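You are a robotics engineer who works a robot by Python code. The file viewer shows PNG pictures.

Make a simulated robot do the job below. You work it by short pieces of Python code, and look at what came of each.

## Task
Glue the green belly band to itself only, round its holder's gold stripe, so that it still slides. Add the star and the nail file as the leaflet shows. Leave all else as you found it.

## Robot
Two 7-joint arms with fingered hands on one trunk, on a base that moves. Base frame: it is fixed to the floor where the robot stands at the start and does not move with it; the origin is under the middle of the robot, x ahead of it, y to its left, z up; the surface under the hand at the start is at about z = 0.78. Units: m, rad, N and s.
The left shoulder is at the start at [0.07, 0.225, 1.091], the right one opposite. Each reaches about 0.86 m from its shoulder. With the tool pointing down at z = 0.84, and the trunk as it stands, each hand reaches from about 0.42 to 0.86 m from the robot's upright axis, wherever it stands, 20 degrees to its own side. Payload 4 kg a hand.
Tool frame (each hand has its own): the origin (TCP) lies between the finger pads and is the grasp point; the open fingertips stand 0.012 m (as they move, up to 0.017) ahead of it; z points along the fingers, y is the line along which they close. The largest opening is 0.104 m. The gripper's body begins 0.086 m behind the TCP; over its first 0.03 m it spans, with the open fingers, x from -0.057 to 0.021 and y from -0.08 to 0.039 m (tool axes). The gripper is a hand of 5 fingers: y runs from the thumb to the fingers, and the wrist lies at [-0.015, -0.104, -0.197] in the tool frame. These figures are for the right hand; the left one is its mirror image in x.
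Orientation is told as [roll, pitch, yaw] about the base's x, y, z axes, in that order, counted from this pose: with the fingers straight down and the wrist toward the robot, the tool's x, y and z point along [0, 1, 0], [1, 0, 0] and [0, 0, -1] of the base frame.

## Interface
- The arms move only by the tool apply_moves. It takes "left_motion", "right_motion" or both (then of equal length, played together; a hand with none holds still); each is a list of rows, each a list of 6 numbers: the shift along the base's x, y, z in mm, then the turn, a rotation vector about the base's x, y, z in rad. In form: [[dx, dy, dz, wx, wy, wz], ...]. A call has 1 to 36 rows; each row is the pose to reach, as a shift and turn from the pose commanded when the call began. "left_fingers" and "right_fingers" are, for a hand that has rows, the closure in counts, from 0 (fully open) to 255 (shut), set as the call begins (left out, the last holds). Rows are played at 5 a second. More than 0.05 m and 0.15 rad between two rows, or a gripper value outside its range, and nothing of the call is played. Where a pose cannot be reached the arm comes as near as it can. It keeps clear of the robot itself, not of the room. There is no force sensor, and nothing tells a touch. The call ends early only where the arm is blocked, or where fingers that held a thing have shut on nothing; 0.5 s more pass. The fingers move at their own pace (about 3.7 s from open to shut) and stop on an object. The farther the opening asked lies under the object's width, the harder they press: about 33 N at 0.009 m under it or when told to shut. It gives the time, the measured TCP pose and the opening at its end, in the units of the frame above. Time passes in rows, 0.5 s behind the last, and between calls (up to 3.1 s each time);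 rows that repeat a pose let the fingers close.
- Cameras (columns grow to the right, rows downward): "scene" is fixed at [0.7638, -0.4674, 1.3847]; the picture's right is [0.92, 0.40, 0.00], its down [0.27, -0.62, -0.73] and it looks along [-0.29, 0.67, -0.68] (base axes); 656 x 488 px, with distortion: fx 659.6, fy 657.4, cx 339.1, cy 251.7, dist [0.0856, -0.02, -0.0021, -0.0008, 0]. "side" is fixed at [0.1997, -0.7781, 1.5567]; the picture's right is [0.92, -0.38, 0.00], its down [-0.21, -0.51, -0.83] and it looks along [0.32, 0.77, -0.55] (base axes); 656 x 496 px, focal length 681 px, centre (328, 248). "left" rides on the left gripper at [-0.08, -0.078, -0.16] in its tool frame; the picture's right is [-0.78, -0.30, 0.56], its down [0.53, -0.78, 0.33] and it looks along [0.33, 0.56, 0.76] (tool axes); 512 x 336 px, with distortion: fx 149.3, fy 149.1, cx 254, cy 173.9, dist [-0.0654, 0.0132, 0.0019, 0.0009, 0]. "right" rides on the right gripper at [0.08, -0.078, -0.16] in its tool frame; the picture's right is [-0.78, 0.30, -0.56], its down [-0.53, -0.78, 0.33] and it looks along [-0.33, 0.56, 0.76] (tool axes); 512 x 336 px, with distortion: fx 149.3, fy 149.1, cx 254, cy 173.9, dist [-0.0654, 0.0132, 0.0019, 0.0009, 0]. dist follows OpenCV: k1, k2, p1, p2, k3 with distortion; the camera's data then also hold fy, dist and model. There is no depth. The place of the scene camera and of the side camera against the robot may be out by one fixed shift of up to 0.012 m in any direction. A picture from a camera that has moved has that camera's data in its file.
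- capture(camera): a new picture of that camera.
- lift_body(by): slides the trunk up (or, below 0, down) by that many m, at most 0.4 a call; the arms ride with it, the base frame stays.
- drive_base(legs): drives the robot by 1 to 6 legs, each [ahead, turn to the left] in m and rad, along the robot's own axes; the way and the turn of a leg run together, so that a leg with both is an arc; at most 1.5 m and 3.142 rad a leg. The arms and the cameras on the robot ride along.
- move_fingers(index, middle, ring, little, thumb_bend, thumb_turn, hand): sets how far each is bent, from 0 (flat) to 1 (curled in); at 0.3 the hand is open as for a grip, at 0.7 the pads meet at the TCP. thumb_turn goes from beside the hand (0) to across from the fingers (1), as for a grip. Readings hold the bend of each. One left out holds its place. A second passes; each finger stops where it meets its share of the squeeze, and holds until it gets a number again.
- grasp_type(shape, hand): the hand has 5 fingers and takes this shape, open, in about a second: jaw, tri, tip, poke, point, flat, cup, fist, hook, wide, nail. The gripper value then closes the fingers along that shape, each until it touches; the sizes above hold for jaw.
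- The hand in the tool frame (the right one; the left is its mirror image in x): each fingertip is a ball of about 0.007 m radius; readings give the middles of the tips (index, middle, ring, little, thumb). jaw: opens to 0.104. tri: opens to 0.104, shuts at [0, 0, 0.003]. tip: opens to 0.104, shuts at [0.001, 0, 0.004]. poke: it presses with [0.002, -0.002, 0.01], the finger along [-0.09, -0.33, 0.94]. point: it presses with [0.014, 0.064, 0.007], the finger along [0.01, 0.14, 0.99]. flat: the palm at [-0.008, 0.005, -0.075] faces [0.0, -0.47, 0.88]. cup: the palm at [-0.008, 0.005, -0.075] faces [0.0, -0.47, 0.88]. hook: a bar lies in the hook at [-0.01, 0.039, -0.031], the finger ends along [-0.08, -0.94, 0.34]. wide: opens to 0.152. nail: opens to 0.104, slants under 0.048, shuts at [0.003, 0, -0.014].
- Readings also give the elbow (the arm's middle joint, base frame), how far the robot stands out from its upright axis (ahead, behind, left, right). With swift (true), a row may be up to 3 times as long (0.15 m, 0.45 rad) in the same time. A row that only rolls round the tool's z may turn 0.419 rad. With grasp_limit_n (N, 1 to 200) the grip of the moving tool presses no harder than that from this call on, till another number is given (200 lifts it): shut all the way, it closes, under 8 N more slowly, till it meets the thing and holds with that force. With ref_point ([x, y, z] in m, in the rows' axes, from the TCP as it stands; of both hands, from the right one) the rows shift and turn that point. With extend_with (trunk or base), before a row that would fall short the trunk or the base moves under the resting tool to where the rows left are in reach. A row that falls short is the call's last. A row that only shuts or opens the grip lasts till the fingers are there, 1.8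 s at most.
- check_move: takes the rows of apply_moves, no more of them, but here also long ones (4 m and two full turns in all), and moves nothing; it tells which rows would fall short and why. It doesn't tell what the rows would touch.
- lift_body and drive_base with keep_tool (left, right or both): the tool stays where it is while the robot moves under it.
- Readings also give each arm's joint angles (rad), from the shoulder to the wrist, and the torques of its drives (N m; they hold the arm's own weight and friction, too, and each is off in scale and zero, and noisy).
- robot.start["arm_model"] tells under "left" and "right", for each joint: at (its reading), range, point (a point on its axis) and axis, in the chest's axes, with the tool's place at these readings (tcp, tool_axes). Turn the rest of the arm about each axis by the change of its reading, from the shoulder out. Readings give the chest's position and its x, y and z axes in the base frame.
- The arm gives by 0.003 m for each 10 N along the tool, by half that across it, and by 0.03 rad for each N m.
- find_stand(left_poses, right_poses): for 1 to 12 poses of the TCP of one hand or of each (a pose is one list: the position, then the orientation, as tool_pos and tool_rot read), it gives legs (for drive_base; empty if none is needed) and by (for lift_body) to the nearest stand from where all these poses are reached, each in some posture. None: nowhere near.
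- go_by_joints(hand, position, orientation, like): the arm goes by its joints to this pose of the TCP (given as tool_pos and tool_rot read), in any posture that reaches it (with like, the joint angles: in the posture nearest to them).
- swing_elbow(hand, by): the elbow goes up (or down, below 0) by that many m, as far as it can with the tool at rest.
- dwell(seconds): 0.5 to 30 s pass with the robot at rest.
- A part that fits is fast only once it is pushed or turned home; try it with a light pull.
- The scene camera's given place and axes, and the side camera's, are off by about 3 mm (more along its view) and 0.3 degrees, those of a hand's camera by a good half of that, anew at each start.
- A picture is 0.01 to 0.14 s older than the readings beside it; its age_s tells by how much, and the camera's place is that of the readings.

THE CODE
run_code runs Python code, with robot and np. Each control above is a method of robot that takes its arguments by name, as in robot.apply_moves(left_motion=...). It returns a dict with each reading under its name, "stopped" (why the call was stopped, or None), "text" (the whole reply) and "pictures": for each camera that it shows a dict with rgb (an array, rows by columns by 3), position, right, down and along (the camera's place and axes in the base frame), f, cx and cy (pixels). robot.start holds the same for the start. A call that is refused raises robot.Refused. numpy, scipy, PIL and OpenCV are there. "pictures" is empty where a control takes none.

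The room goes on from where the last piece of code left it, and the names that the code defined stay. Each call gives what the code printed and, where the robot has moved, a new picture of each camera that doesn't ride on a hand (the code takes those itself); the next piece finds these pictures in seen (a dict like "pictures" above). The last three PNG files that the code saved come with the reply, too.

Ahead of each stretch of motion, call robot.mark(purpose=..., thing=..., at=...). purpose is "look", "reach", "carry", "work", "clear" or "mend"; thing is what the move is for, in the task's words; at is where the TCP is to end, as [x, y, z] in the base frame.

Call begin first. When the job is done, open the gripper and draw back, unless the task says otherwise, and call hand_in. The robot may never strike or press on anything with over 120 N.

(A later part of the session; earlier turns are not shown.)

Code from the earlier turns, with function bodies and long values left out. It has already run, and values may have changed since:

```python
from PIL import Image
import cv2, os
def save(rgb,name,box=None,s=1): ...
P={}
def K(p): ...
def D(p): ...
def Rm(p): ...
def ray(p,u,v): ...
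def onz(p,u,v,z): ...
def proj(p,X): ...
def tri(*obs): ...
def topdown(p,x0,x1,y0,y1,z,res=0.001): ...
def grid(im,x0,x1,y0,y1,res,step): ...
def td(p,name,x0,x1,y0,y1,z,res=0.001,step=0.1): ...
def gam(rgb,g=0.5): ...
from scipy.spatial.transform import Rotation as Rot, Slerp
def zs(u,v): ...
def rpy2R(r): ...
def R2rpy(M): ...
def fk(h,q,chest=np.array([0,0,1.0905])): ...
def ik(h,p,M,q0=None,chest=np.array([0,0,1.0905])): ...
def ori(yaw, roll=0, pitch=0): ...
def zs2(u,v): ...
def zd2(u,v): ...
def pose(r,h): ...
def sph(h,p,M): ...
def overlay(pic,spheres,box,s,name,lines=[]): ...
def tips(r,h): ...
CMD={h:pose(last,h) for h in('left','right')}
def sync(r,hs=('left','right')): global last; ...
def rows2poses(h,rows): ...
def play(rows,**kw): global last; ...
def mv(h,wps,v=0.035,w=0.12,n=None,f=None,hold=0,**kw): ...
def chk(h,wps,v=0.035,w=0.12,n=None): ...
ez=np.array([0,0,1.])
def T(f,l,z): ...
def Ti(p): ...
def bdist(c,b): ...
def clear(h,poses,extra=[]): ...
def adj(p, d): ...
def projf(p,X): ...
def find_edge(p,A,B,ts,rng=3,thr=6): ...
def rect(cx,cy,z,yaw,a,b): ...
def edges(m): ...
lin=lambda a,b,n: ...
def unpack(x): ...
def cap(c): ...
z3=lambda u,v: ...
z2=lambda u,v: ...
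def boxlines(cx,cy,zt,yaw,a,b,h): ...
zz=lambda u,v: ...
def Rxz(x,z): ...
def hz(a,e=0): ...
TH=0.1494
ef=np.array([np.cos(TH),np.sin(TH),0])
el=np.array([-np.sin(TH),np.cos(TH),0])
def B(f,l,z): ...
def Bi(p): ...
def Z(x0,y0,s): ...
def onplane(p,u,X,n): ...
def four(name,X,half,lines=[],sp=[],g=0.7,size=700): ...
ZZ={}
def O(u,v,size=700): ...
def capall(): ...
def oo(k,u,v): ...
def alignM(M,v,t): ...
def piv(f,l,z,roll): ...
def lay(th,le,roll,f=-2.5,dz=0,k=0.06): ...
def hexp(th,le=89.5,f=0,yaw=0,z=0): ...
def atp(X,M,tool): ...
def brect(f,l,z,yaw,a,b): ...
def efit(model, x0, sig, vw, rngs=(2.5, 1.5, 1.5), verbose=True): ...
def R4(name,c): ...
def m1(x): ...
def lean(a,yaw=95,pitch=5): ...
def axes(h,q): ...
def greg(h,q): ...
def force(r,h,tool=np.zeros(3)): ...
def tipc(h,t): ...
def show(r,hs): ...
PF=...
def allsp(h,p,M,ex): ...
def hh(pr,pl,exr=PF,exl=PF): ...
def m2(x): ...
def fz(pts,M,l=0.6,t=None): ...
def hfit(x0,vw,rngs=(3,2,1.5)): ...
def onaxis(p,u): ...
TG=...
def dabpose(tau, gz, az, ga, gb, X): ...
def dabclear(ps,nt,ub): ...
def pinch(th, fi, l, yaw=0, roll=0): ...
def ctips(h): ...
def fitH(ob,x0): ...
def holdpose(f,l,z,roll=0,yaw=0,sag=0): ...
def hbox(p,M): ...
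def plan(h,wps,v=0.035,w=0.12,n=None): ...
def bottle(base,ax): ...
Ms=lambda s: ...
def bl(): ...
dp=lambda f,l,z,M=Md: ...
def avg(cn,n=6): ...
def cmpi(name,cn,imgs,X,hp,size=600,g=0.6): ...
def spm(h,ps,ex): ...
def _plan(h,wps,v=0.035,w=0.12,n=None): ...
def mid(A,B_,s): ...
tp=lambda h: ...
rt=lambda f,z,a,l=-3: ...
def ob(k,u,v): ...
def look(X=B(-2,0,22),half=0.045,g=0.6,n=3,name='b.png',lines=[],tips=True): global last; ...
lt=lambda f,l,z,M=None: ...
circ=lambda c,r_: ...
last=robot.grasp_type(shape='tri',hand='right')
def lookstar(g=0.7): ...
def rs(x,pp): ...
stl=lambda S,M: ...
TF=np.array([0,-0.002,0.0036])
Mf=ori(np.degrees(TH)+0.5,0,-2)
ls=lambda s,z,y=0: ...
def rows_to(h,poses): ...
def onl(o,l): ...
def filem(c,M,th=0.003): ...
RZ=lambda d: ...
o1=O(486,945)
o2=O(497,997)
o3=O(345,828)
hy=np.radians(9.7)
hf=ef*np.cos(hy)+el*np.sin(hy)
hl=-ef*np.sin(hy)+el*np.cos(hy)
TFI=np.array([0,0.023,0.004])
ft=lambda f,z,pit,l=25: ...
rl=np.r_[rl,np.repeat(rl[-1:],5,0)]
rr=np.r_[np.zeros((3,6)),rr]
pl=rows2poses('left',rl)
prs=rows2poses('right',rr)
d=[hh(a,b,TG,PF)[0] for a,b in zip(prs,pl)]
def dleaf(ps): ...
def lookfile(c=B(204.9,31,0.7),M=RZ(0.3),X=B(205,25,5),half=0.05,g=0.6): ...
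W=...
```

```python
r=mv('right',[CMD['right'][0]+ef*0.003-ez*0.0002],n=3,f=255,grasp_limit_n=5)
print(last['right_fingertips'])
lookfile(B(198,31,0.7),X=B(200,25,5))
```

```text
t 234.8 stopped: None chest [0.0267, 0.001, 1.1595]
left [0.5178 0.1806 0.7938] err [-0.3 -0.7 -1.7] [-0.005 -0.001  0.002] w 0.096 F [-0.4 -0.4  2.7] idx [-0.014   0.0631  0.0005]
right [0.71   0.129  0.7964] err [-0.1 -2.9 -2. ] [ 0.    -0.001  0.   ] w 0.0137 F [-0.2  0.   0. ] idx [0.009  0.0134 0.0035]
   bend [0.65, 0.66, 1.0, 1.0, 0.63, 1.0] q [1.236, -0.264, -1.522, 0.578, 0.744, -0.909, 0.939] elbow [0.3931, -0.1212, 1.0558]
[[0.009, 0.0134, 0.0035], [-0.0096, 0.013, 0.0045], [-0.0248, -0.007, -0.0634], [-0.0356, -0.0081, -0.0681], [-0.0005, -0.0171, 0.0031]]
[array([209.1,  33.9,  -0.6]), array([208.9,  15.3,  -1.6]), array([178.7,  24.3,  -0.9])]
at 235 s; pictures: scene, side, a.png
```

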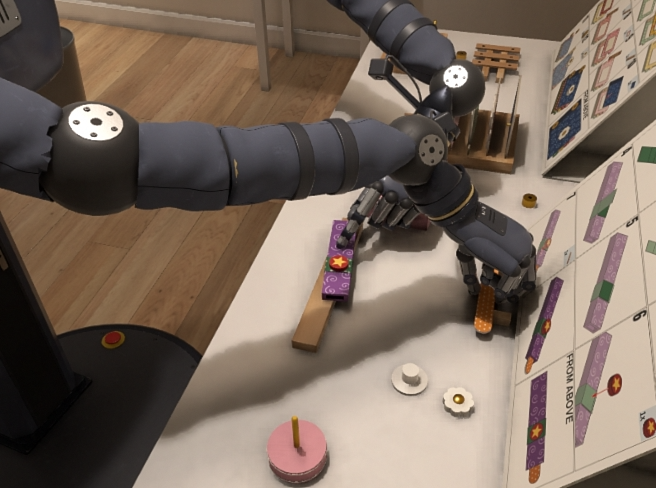

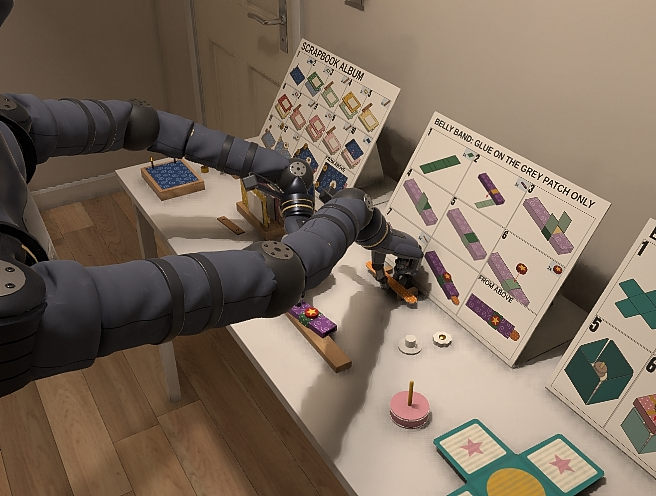

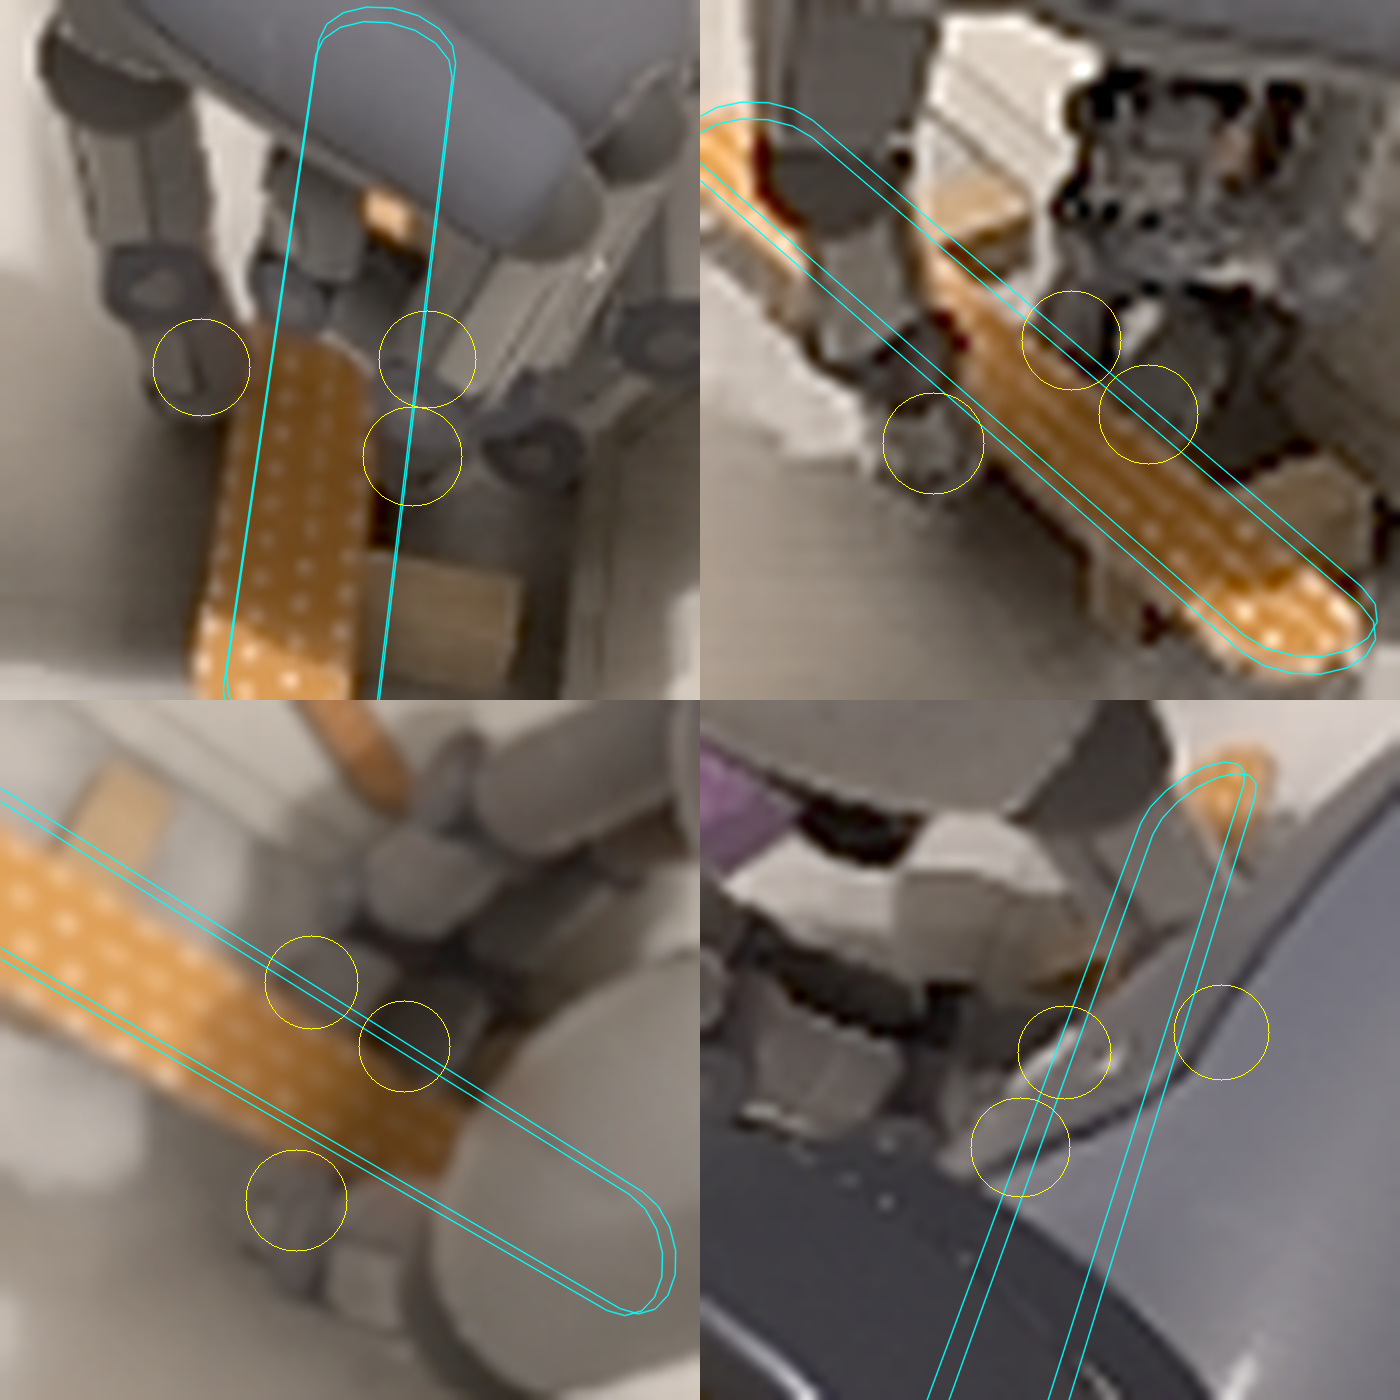

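```python
p,M=CMD['right'];FC=M.T@(B(193.5,31,0.7)-p);FM=M.T@RZ(1.0)
robot.mark(purpose='carry',thing='nail file',at=(B(17.3,-43,11)-hl*0.09).tolist())
r=mv('right',[p+ez*0.008,p+ez*0.025-el*0.008],n=5)
fpose=lambda:(CMD['right'][0]+CMD['right'][1]@FC,CMD['right'][1]@FM)
print(last['right_fingertips'])
lookfile(*fpose(),X=fpose()[0],half=0.075)
print('cake',Bi(tri((P['scene'],296.5,446),(P['side'],410,403))[0]),Bi(tri((P['scene'],294.5,418),(P['side'],411,381))[0]))
```

```text
t 236.3 stopped: None chest [0.0268, 0.0009, 1.1595]
left [0.5179 0.1804 0.7939] err [-0.2 -0.9 -1.6] [-0.005 -0.001  0.002] w 0.096 F [-0.4 -0.1  3.2] idx [-0.014   0.0631  0.0005]
right [0.7117 0.1211 0.8207] err [ 0.4 -2.9 -2.7] [-0.002 -0.002  0.   ] w 0.0132 F [-0.3 -0.1  0.4] idx [0.009  0.0134 0.0035]
   bend [0.65, 0.65, 1.0, 1.0, 0.63, 1.0] q [1.271, -0.202, -1.501, 0.693, 0.747, -0.977, 0.953] elbow [0.4028, -0.14, 1.0675]
[[0.009, 0.0134, 0.0035], [-0.0078, 0.0124, 0.0036], [-0.024, -0.0054, -0.0646], [-0.0369, -0.0065, -0.0695], [-0.0005, -0.0171, 0.0031]]
[array([209.1,  25.9,  24.4]), array([208.2,   9.1,  24.3]), array([178.7,  16.3,  24.1])]
cake [  34.7 -245.6    8.7] [  33.9 -243.6   52.9]
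at 236 s; pictures: scene, side, a.png
```

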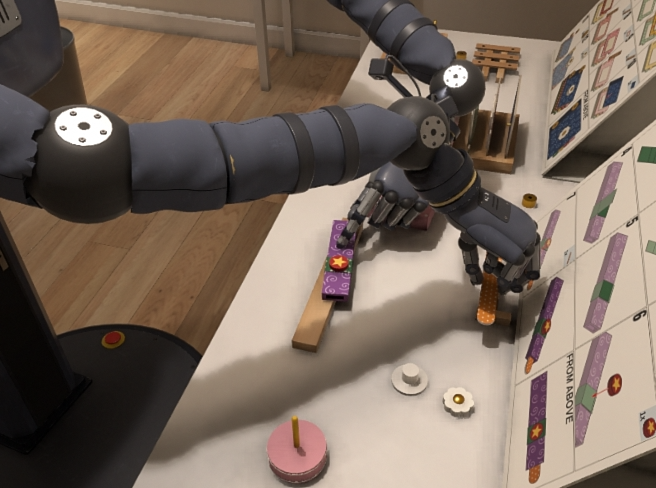

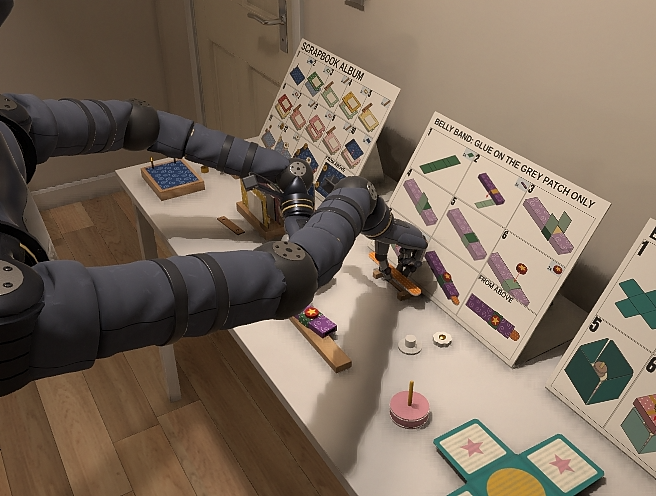

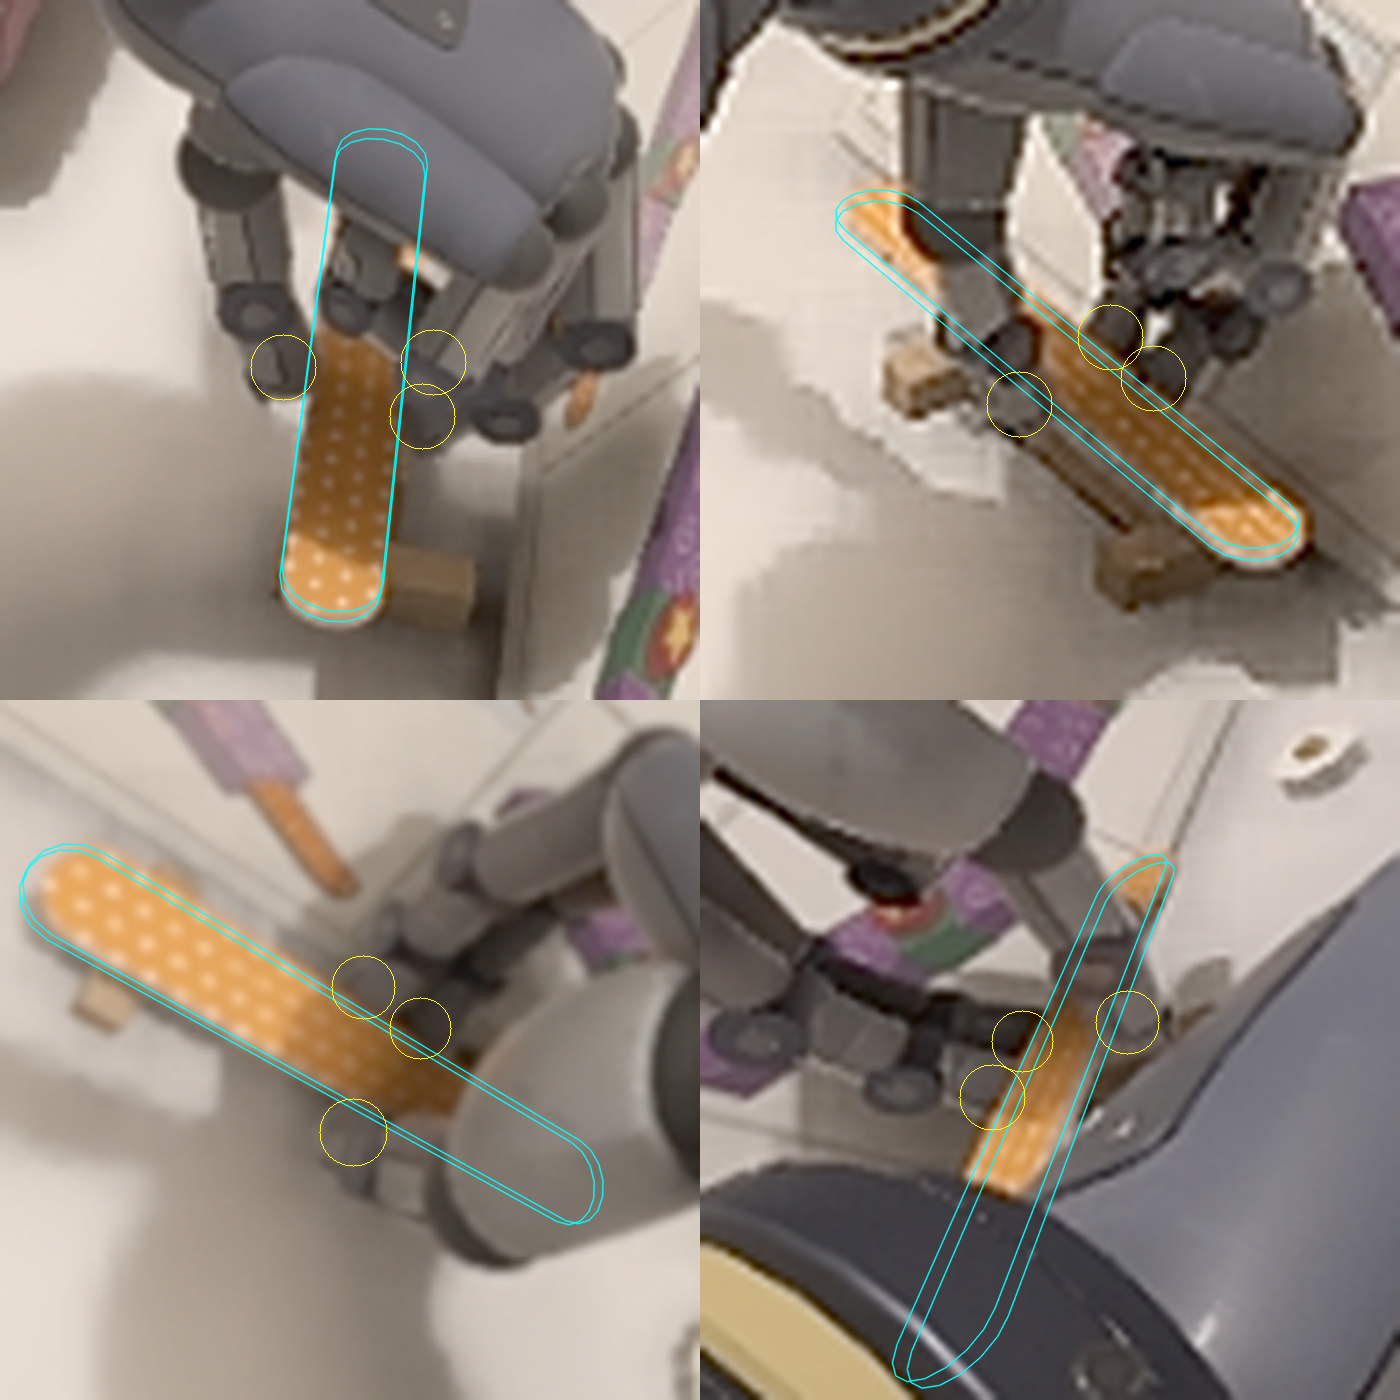

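```python
FC=FC+CMD['right'][1].T@(-el*0.001+ef*0.0005)
Mo=B(17.1,-42.8,7.3)
def fgoal(s,dz=0,dy=0,Mw=None):
    # file tip (mid thickness) s mm past the mouth
    Mw=RZ(9.7) if Mw is None else Mw
    tipw=Mo+hl*s/1000+ez*dz/1000+hf*dy/1000;c=tipw-Mw@np.array([0.075,0,-0.0015]);M=Mw@FM.T
    return (c-M@FC,M)
p,M=CMD['right'];G=fgoal(-10,1.5)
W=[(p-ef*0.04-el*0.09+ez*0.008,mid(M,G[1],0.4)),(G[0]+ef*0.035+ez*0.016,G[1]),G]
rows=plan('right',W,v=0.028);prs=rows2poses('right',rows)
print(min(hh(a,CMD['left'],TG,PF) for a in prs),hh(fgoal(58),CMD['left'],TG,PF))
for ps in prs: c=ps[0]+ps[1]@FC;d=ps[1]@FM[:,0]*0.075;print(Bi(c+d),Bi(c-d))
r=play({'right':rows})
lookfile(*fpose(),X=Mo-hl*0.06,half=0.1)
four('b.png',Mo-hl*0.01,0.035,g=0.6)
```

```text
(0.071, 7, 1) (0.088, 10, 9)
[191.   90.   26.7] [194.1 -60.   26.7]
[185.5  72.6  28.9] [189.9 -77.3  28.9]
[175.1  49.2  31.5] [ 181.7 -100.7   31.5]
[162.5  27.5  33.1] [ 171.5 -122.2   33.1]
[149.    8.1  33.7] [ 160.5 -141.4   33.7]
[132.1 -10.3  33.3] [ 146.9 -159.5   33.3]
[109.7 -28.1  32.1] [ 128.7 -176.9   32.1]
[ 85.  -42.7  30.1] [ 107.8 -190.9   30.1]
[ 61.1 -51.5  27.4] [  86.2 -199.4   27.4]
[ 39.9 -53.6  21.6] [  65.1 -201.5   21.6]
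[ 24.6 -53.3  13.5] [  49.9 -201.2   13.5]
[ 18.8 -52.7  10.3] [  44.1 -200.5   10.3]
t 239.1 stopped: None chest [0.0258, -0.0002, 1.1609]
left [0.5179 0.1806 0.7937] err [-0.2 -0.7 -1.8] [-0.002 -0.001  0.002] w 0.096 F [-0.3 -0.   2.8] idx [-0.014   0.0631  0.0005]
right [ 0.5722 -0.0487  0.8059] err [-0.9 -1.8 -2.1] [ 0.003  0.002 -0.001] w 0.0131 F [-0.1  0.  -0.2] idx [0.009  0.0134 0.0035]
   bend [0.65, 0.65, 1.0, 1.0, 0.63, 1.0] q [1.185, 0.559, -1.588, 1.801, 0.59, -1.094, 1.161] elbow [0.3661, -0.3846, 1.0512]
[array([  45.8, -120.4,    9. ]), array([  47.4, -137.1,    8.9]), array([  17.2, -134.5,    8.7])]
at 239 s; pictures: scene, side, a.png, b.png
```

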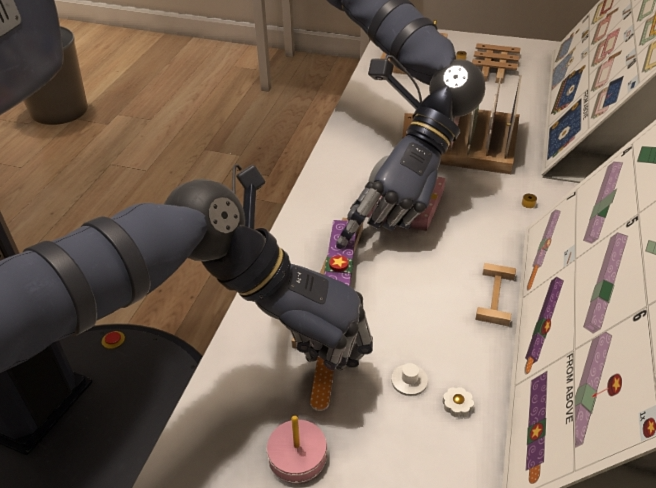

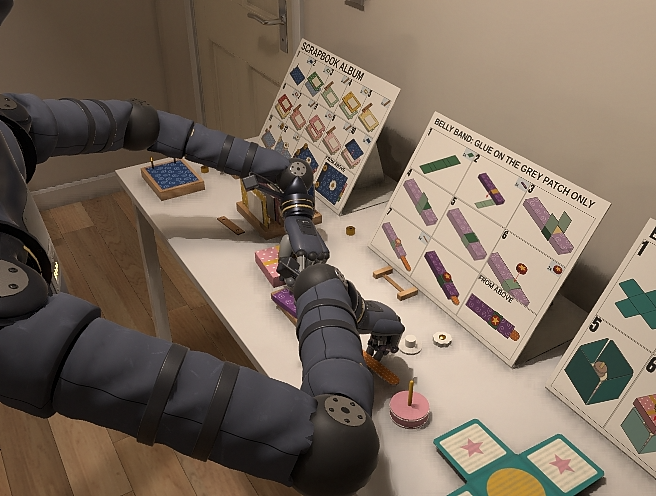

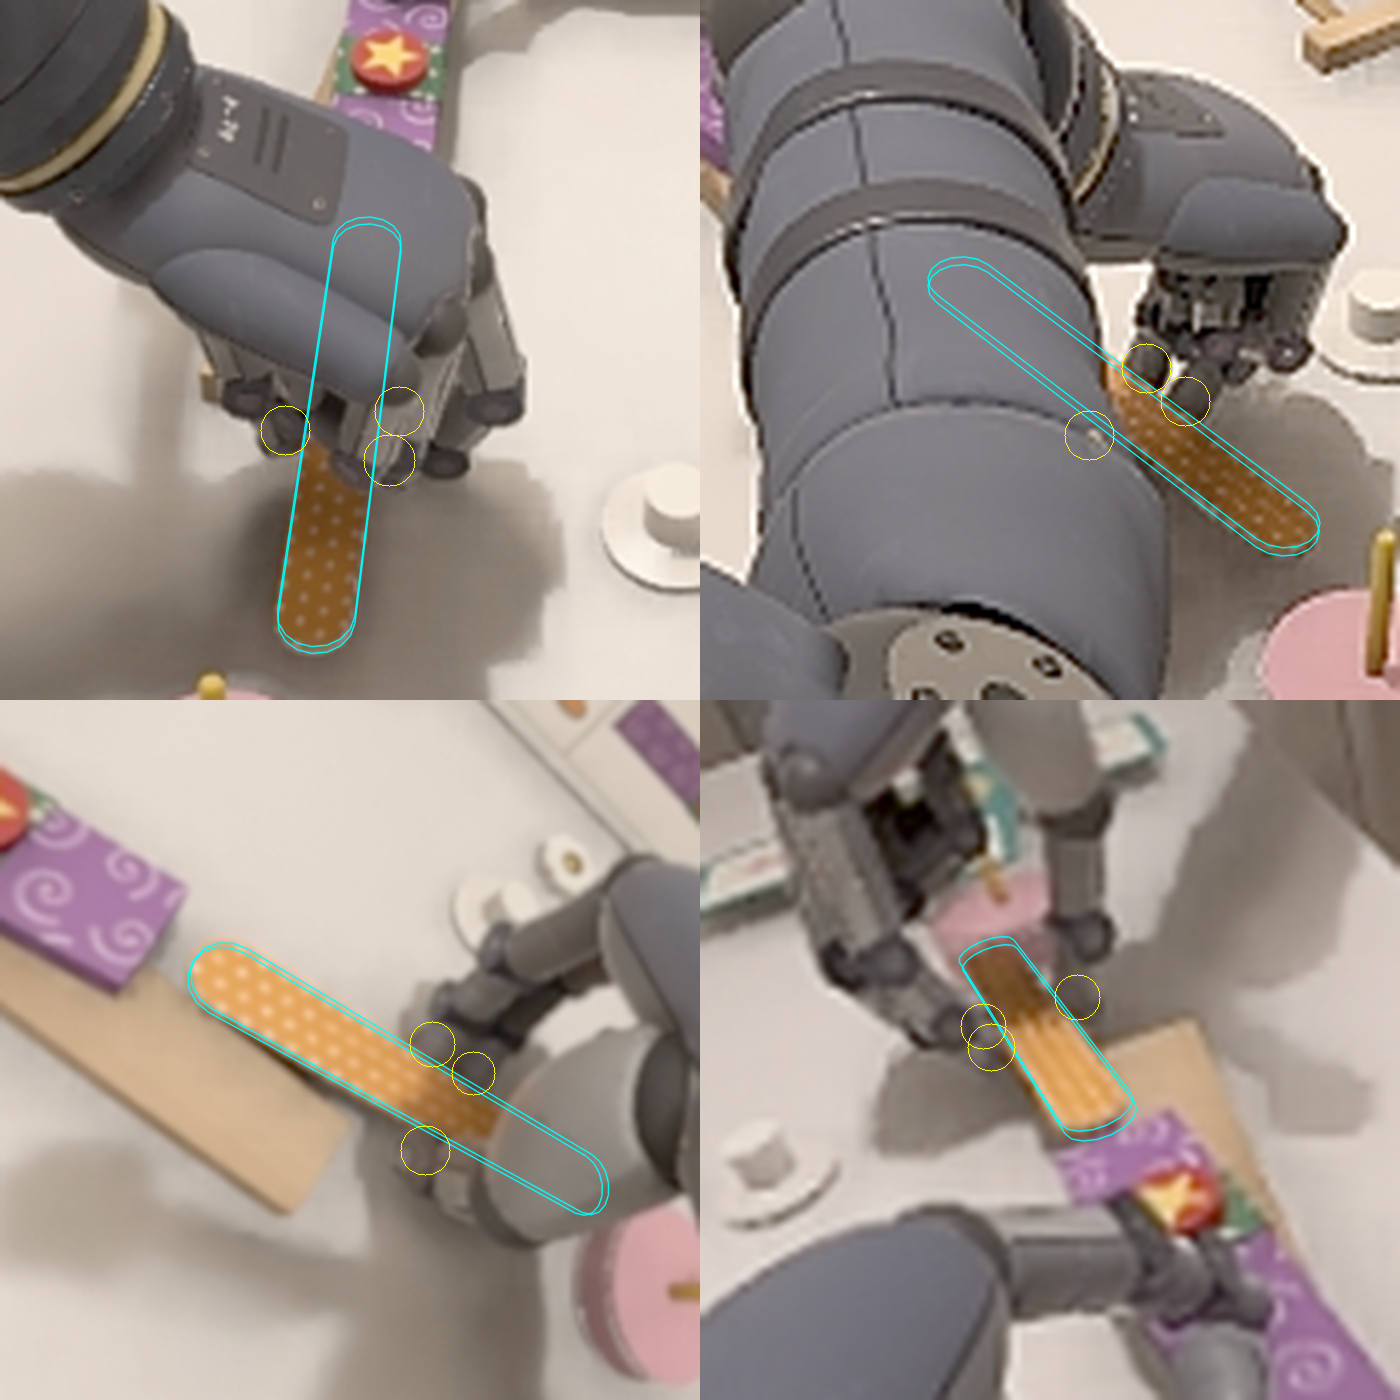

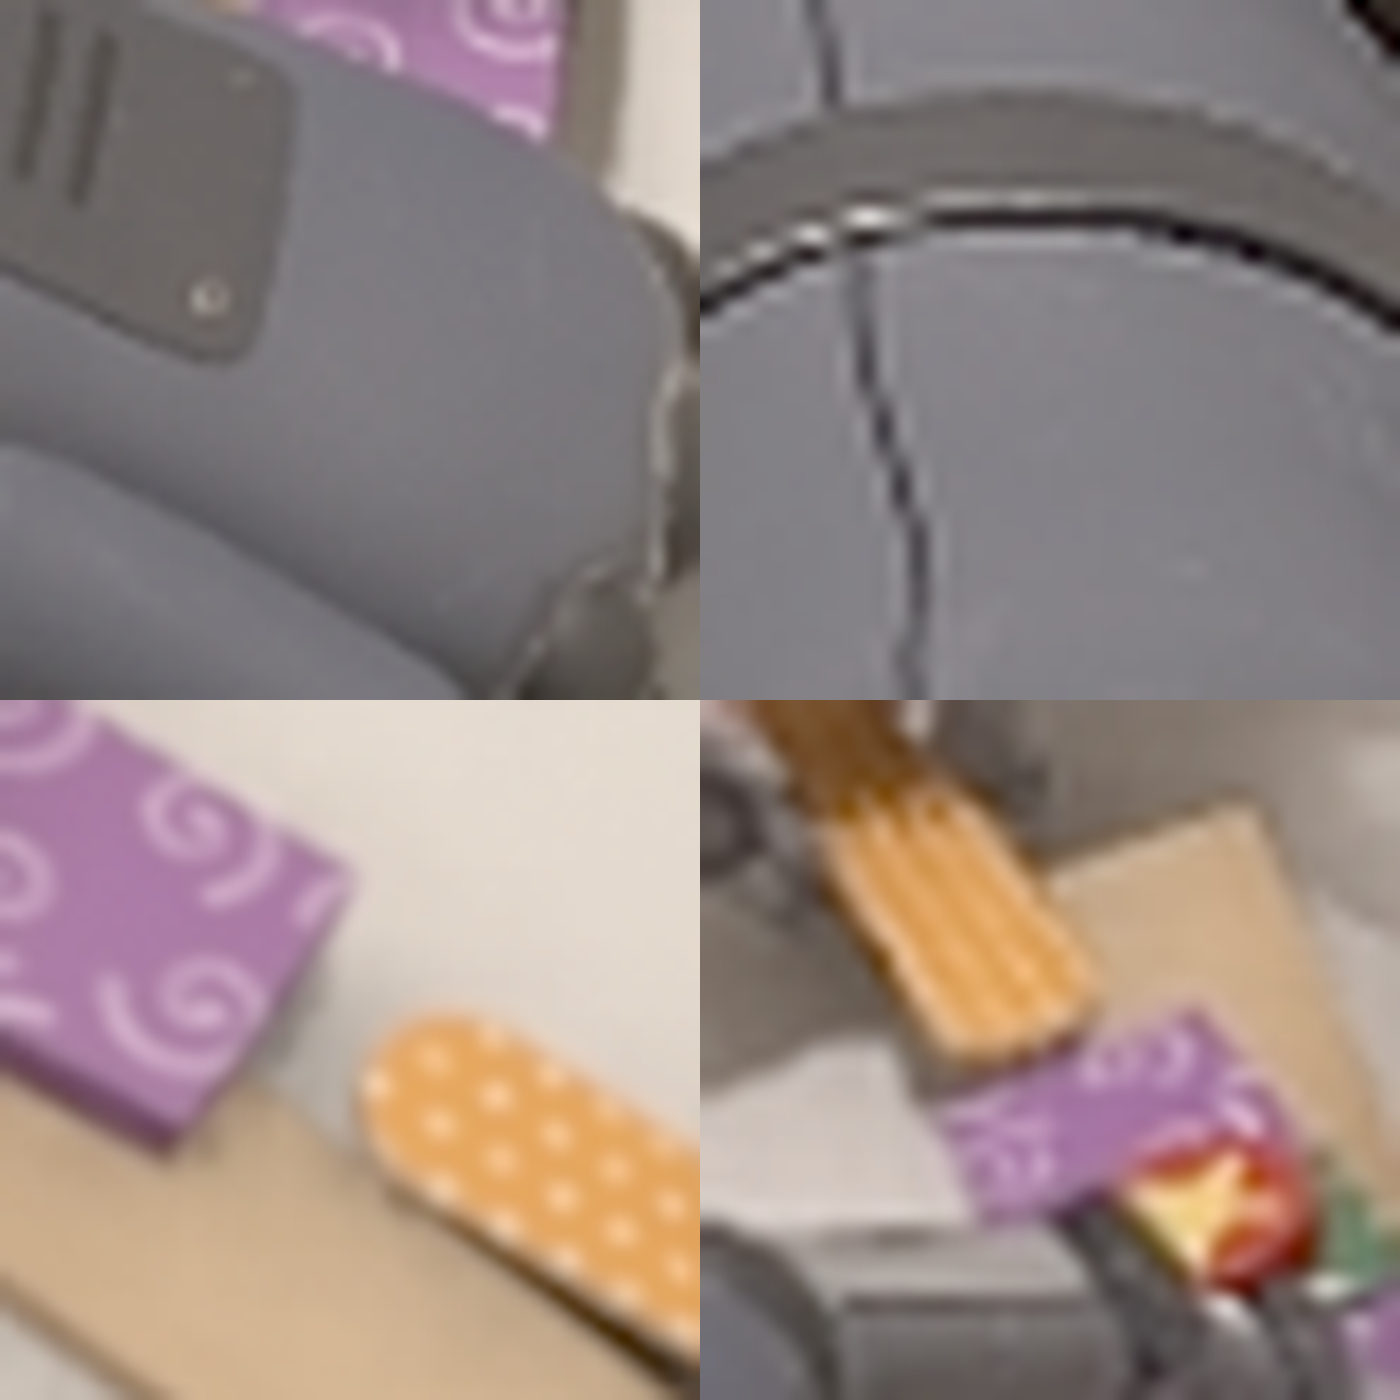

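```python
A1,res=tri(O(357,872),O(930,1107));print(Bi(A1),res)
A2,res=tri(O(189,1125),O(1200,1005));print(Bi(A2),res,np.linalg.norm(A1-A2))
HM=RZ(9.7);Hp=Mo-ez*0.0061
def slot(): return [Mo+hf*a*0.0115+ez*b*0.0028 for a,b in((-1,-1),(1,-1),(1,1),(-1,1),(-1,-1))]
def two(name,X,half,lines,cams=('right','left'),g=0.7,size=900):
    ims=[]
    for cn in cams:
        p=P[cn];dd=(X-p['position'])@p['along'];u=projf(p,X)[0]
        hp=int(max(15,half/dd*p['f']));bx=(int(u[0])-hp,int(u[1])-hp,int(u[0])+hp,int(u[1])+hp);s=size/(2*hp)
        im=np.array(Image.fromarray(gam(p['rgb'],g)).crop(bx).resize((size,size),Image.BICUBIC))
        for l in lines: cv2.polylines(im,[np.round((projf(p,np.array(l))+.5-np.array(bx[:2]))*s*16).astype('i4')],False,(0,255,255),1,cv2.LINE_AA,4)
        ZZ[cn]=Z(bx[0],bx[1],s);ims.append(im)
        print(cn,'px per mm (f,l,z):',[((projf(p,X+d*0.001)[0]-u)*s).round(1) for d in(hf,hl,ez)])
    Image.fromarray(np.concatenate(ims,1)).save(name)
two('a.png',Mo-hl*0.012,0.03,hbox(Hp,HM)+filem(*fpose()))
```

```text
[ 32.3 -39.6  14.6] [0.0012209096337208896, 0.0012209096337208176]
[  1.6 -45.5  12.6] [0.0006097902589959522, 0.0006097902589960967] 0.031344550139852975
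right px per mm (f,l,z): [array([  7.6, -11.8]), array([-13.9,  -8.1]), array([ 3.8, -5.7])]
left px per mm (f,l,z): [array([-13.7,   6.1]), array([4.5, 6.5]), array([ -4.8, -12.5])]
at 239 s; pictures: a.png
```

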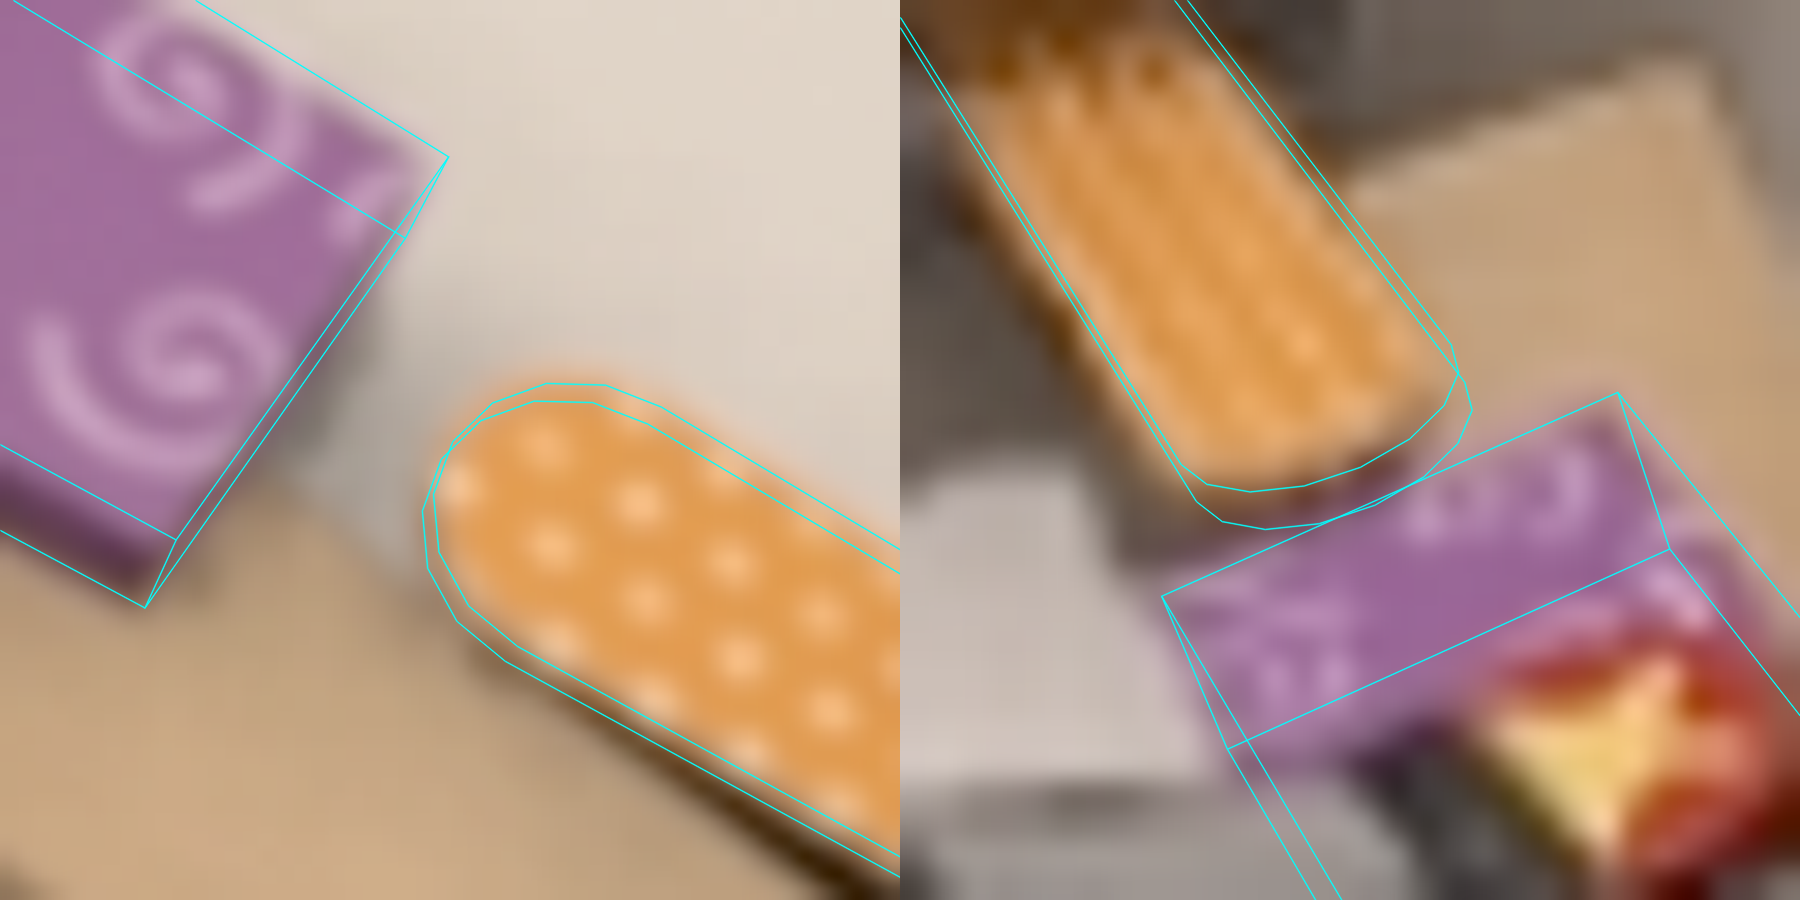

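```python
robot.mark(purpose='work',thing='nail file into the holder',at=fgoal(55,0.3,-0.4)[0].tolist())
r=mv('right',[fgoal(-5,0.2,-0.4),fgoal(7,0.2,-0.4)],n=6)
for c_ in('scene','side','left','right'): avg(c_,4)
print(last['right_fingertips'])
two('a.png',Mo-hl*0.025,0.055,hbox(Hp,HM)+filem(*fpose()))
```

```text
t 240.8 stopped: None chest [0.0258, -0.0004, 1.1609]
left [0.5182 0.1802 0.7943] err [ 0.  -1.2 -1.2] [-0.004 -0.001  0.001] w 0.0 F [-0.2 -0.3  3.7] idx [-0.0137  0.0617  0.0006]
right [ 0.5681 -0.0341  0.8046] err [ 0.4 -3.4 -2.1] [ 0.003  0.002 -0.001] w 0.0132 F [ 0.3 -1.3  0.3] idx [0.009  0.0134 0.0035]
   bend [0.65, 0.65, 1.0, 1.0, 0.63, 1.0] q [1.175, 0.52, -1.587, 1.798, 0.571, -1.126, 1.182] elbow [0.37, -0.3718, 1.0459]
[[0.009, 0.0134, 0.0035], [-0.0078, 0.0124, 0.0036], [-0.024, -0.0054, -0.0646], [-0.0369, -0.0065, -0.0695], [0.0005, -0.0164, 0.0027]]
right px per mm (f,l,z): [array([ 3.4, -6.7]), array([-7.2, -4.2]), array([ 3. , -2.6])]
left px per mm (f,l,z): [array([-7.6,  3.4]), array([2.4, 3.5]), array([-2.7, -7.1])]
at 241 s; pictures: scene, side, a.png
```

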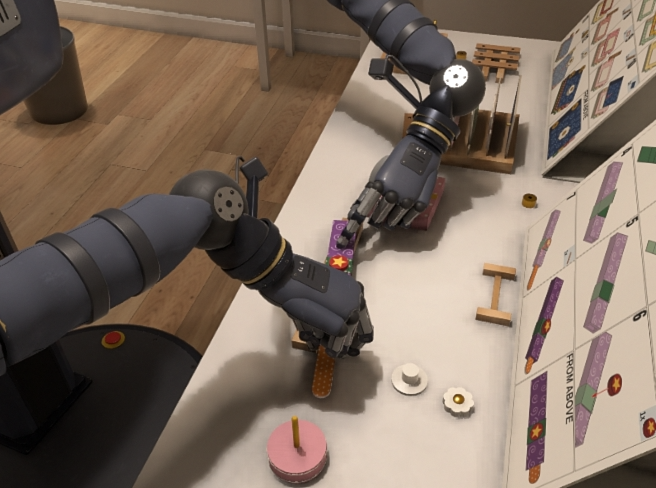

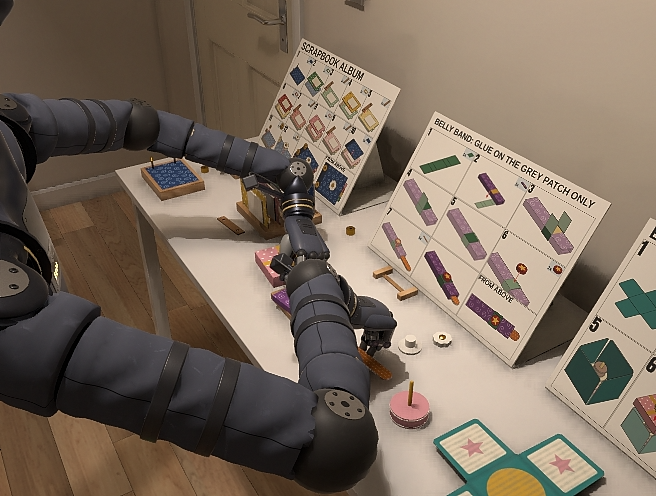

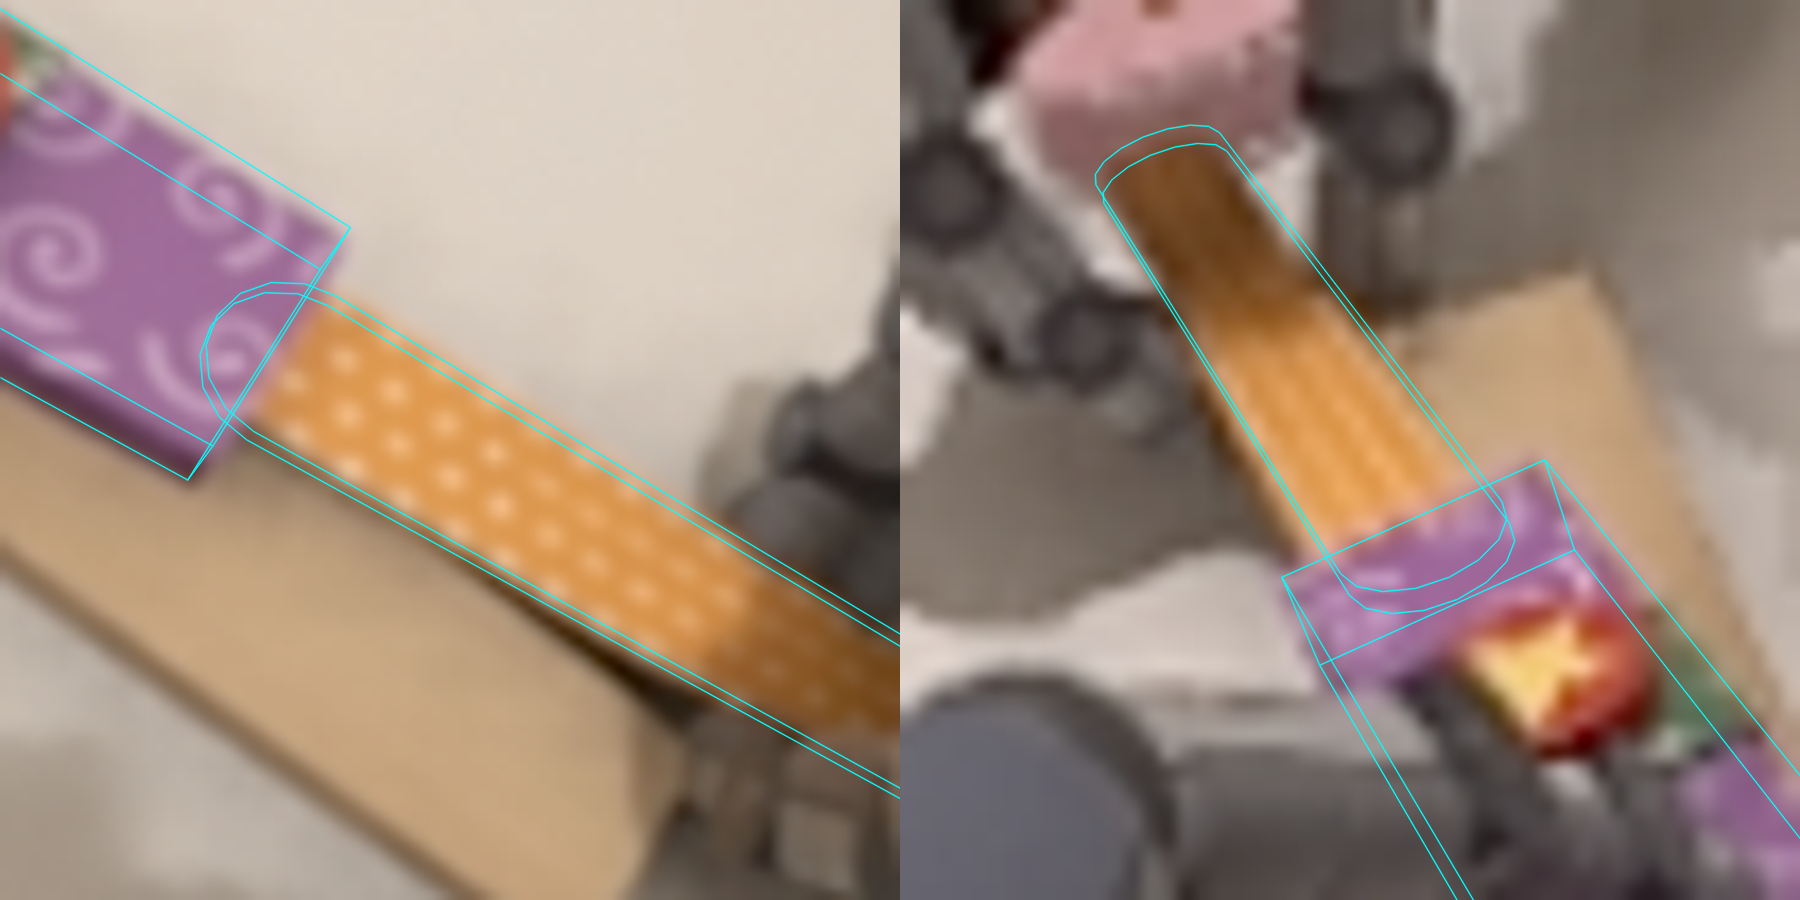

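```python
ct=ctips('right')[[0,1,4]];print([Bi(x) for x in ct])
st=list(brect(0,0,0,0,30,230));st.append(st[0])
four('a.png',Mo-hl*0.105,0.05,lines=filem(*fpose())+[st],sp=[(x,0.007) for x in ct],g=0.55)
```

```text
[array([  42.5, -103.7,    7.7]), array([  44.2, -120.4,    7.6]), array([  14.4, -116.8,    7.8])]
at 241 s; pictures: a.png
```

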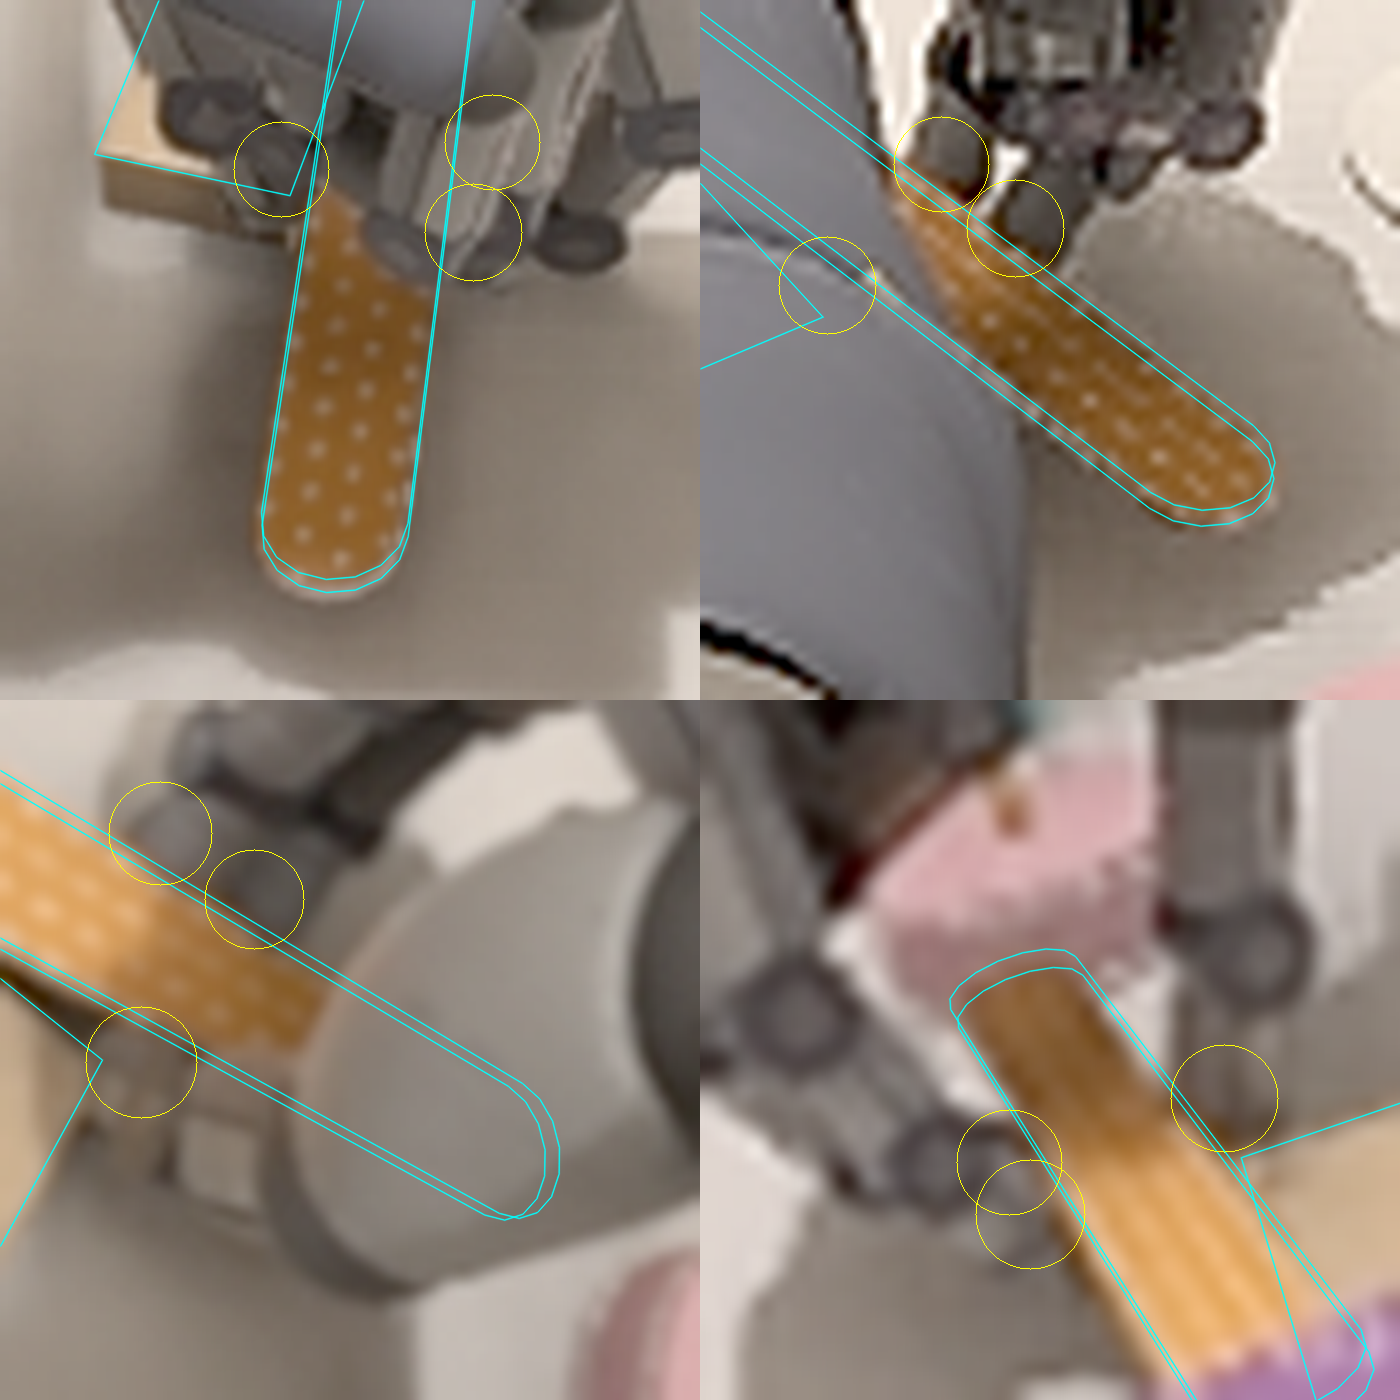

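```python
def Mw_(pit,rol): return RZ(9.7)@Rot.from_euler('YX',[pit,rol],degrees=True).as_matrix()
W=[fgoal(6.5,0.3,-0.5,Mw_(1.8,2)),fgoal(12,0.2,-0.5,Mw_(1.9,2)),fgoal(22,-0.1,-0.5,Mw_(1.9,2))]
for ps in W: print(Bi(ps[0]+ps[1]@np.array(last['right_fingertips'][4])))
r=mv('right',W,n=7)
for c_ in('scene','side','left','right'): avg(c_,4)
print(last['right_fingertips'])
two('a.png',Mo-hl*0.025,0.055,hbox(Hp,HM)+filem(*fpose()))
```

```text
[  14.4 -117.2   10.9]
[  13.5 -111.8   11. ]
[  11.8 -101.9   10.7]
t 242.6 stopped: None chest [0.0257, -0.0002, 1.1609]
left [0.518  0.1803 0.7941] err [-0.2 -1.  -1.4] [-0.004 -0.001  0.001] w 0.096 F [-0.3 -0.8  3.1] idx [-0.0137  0.0617  0.0006]
right [ 0.5618 -0.0187  0.8075] err [-1.  -2.2 -1.5] [ 0.005  0.006 -0.002] w 0.013 F [ 0.2  0.4 -0.4] idx [0.0091 0.0143 0.0037]
   bend [0.64, 0.65, 1.0, 1.0, 0.64, 1.0] q [1.19, 0.459, -1.587, 1.775, 0.607, -1.196, 1.171] elbow [0.3779, -0.3548, 1.0475]
[[0.0091, 0.0143, 0.0037], [-0.0078, 0.0124, 0.0036], [-0.024, -0.0054, -0.0646], [-0.0369, -0.0065, -0.0695], [0.0005, -0.0178, 0.0032]]
right px per mm (f,l,z): [array([ 3.2, -7. ]), array([-6.9, -4.1]), array([ 3.6, -1.9])]
left px per mm (f,l,z): [array([-7.6,  3.4]), array([2.4, 3.5]), array([-2.8, -7.1])]
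at 243 s; pictures: scene, side, a.png
```

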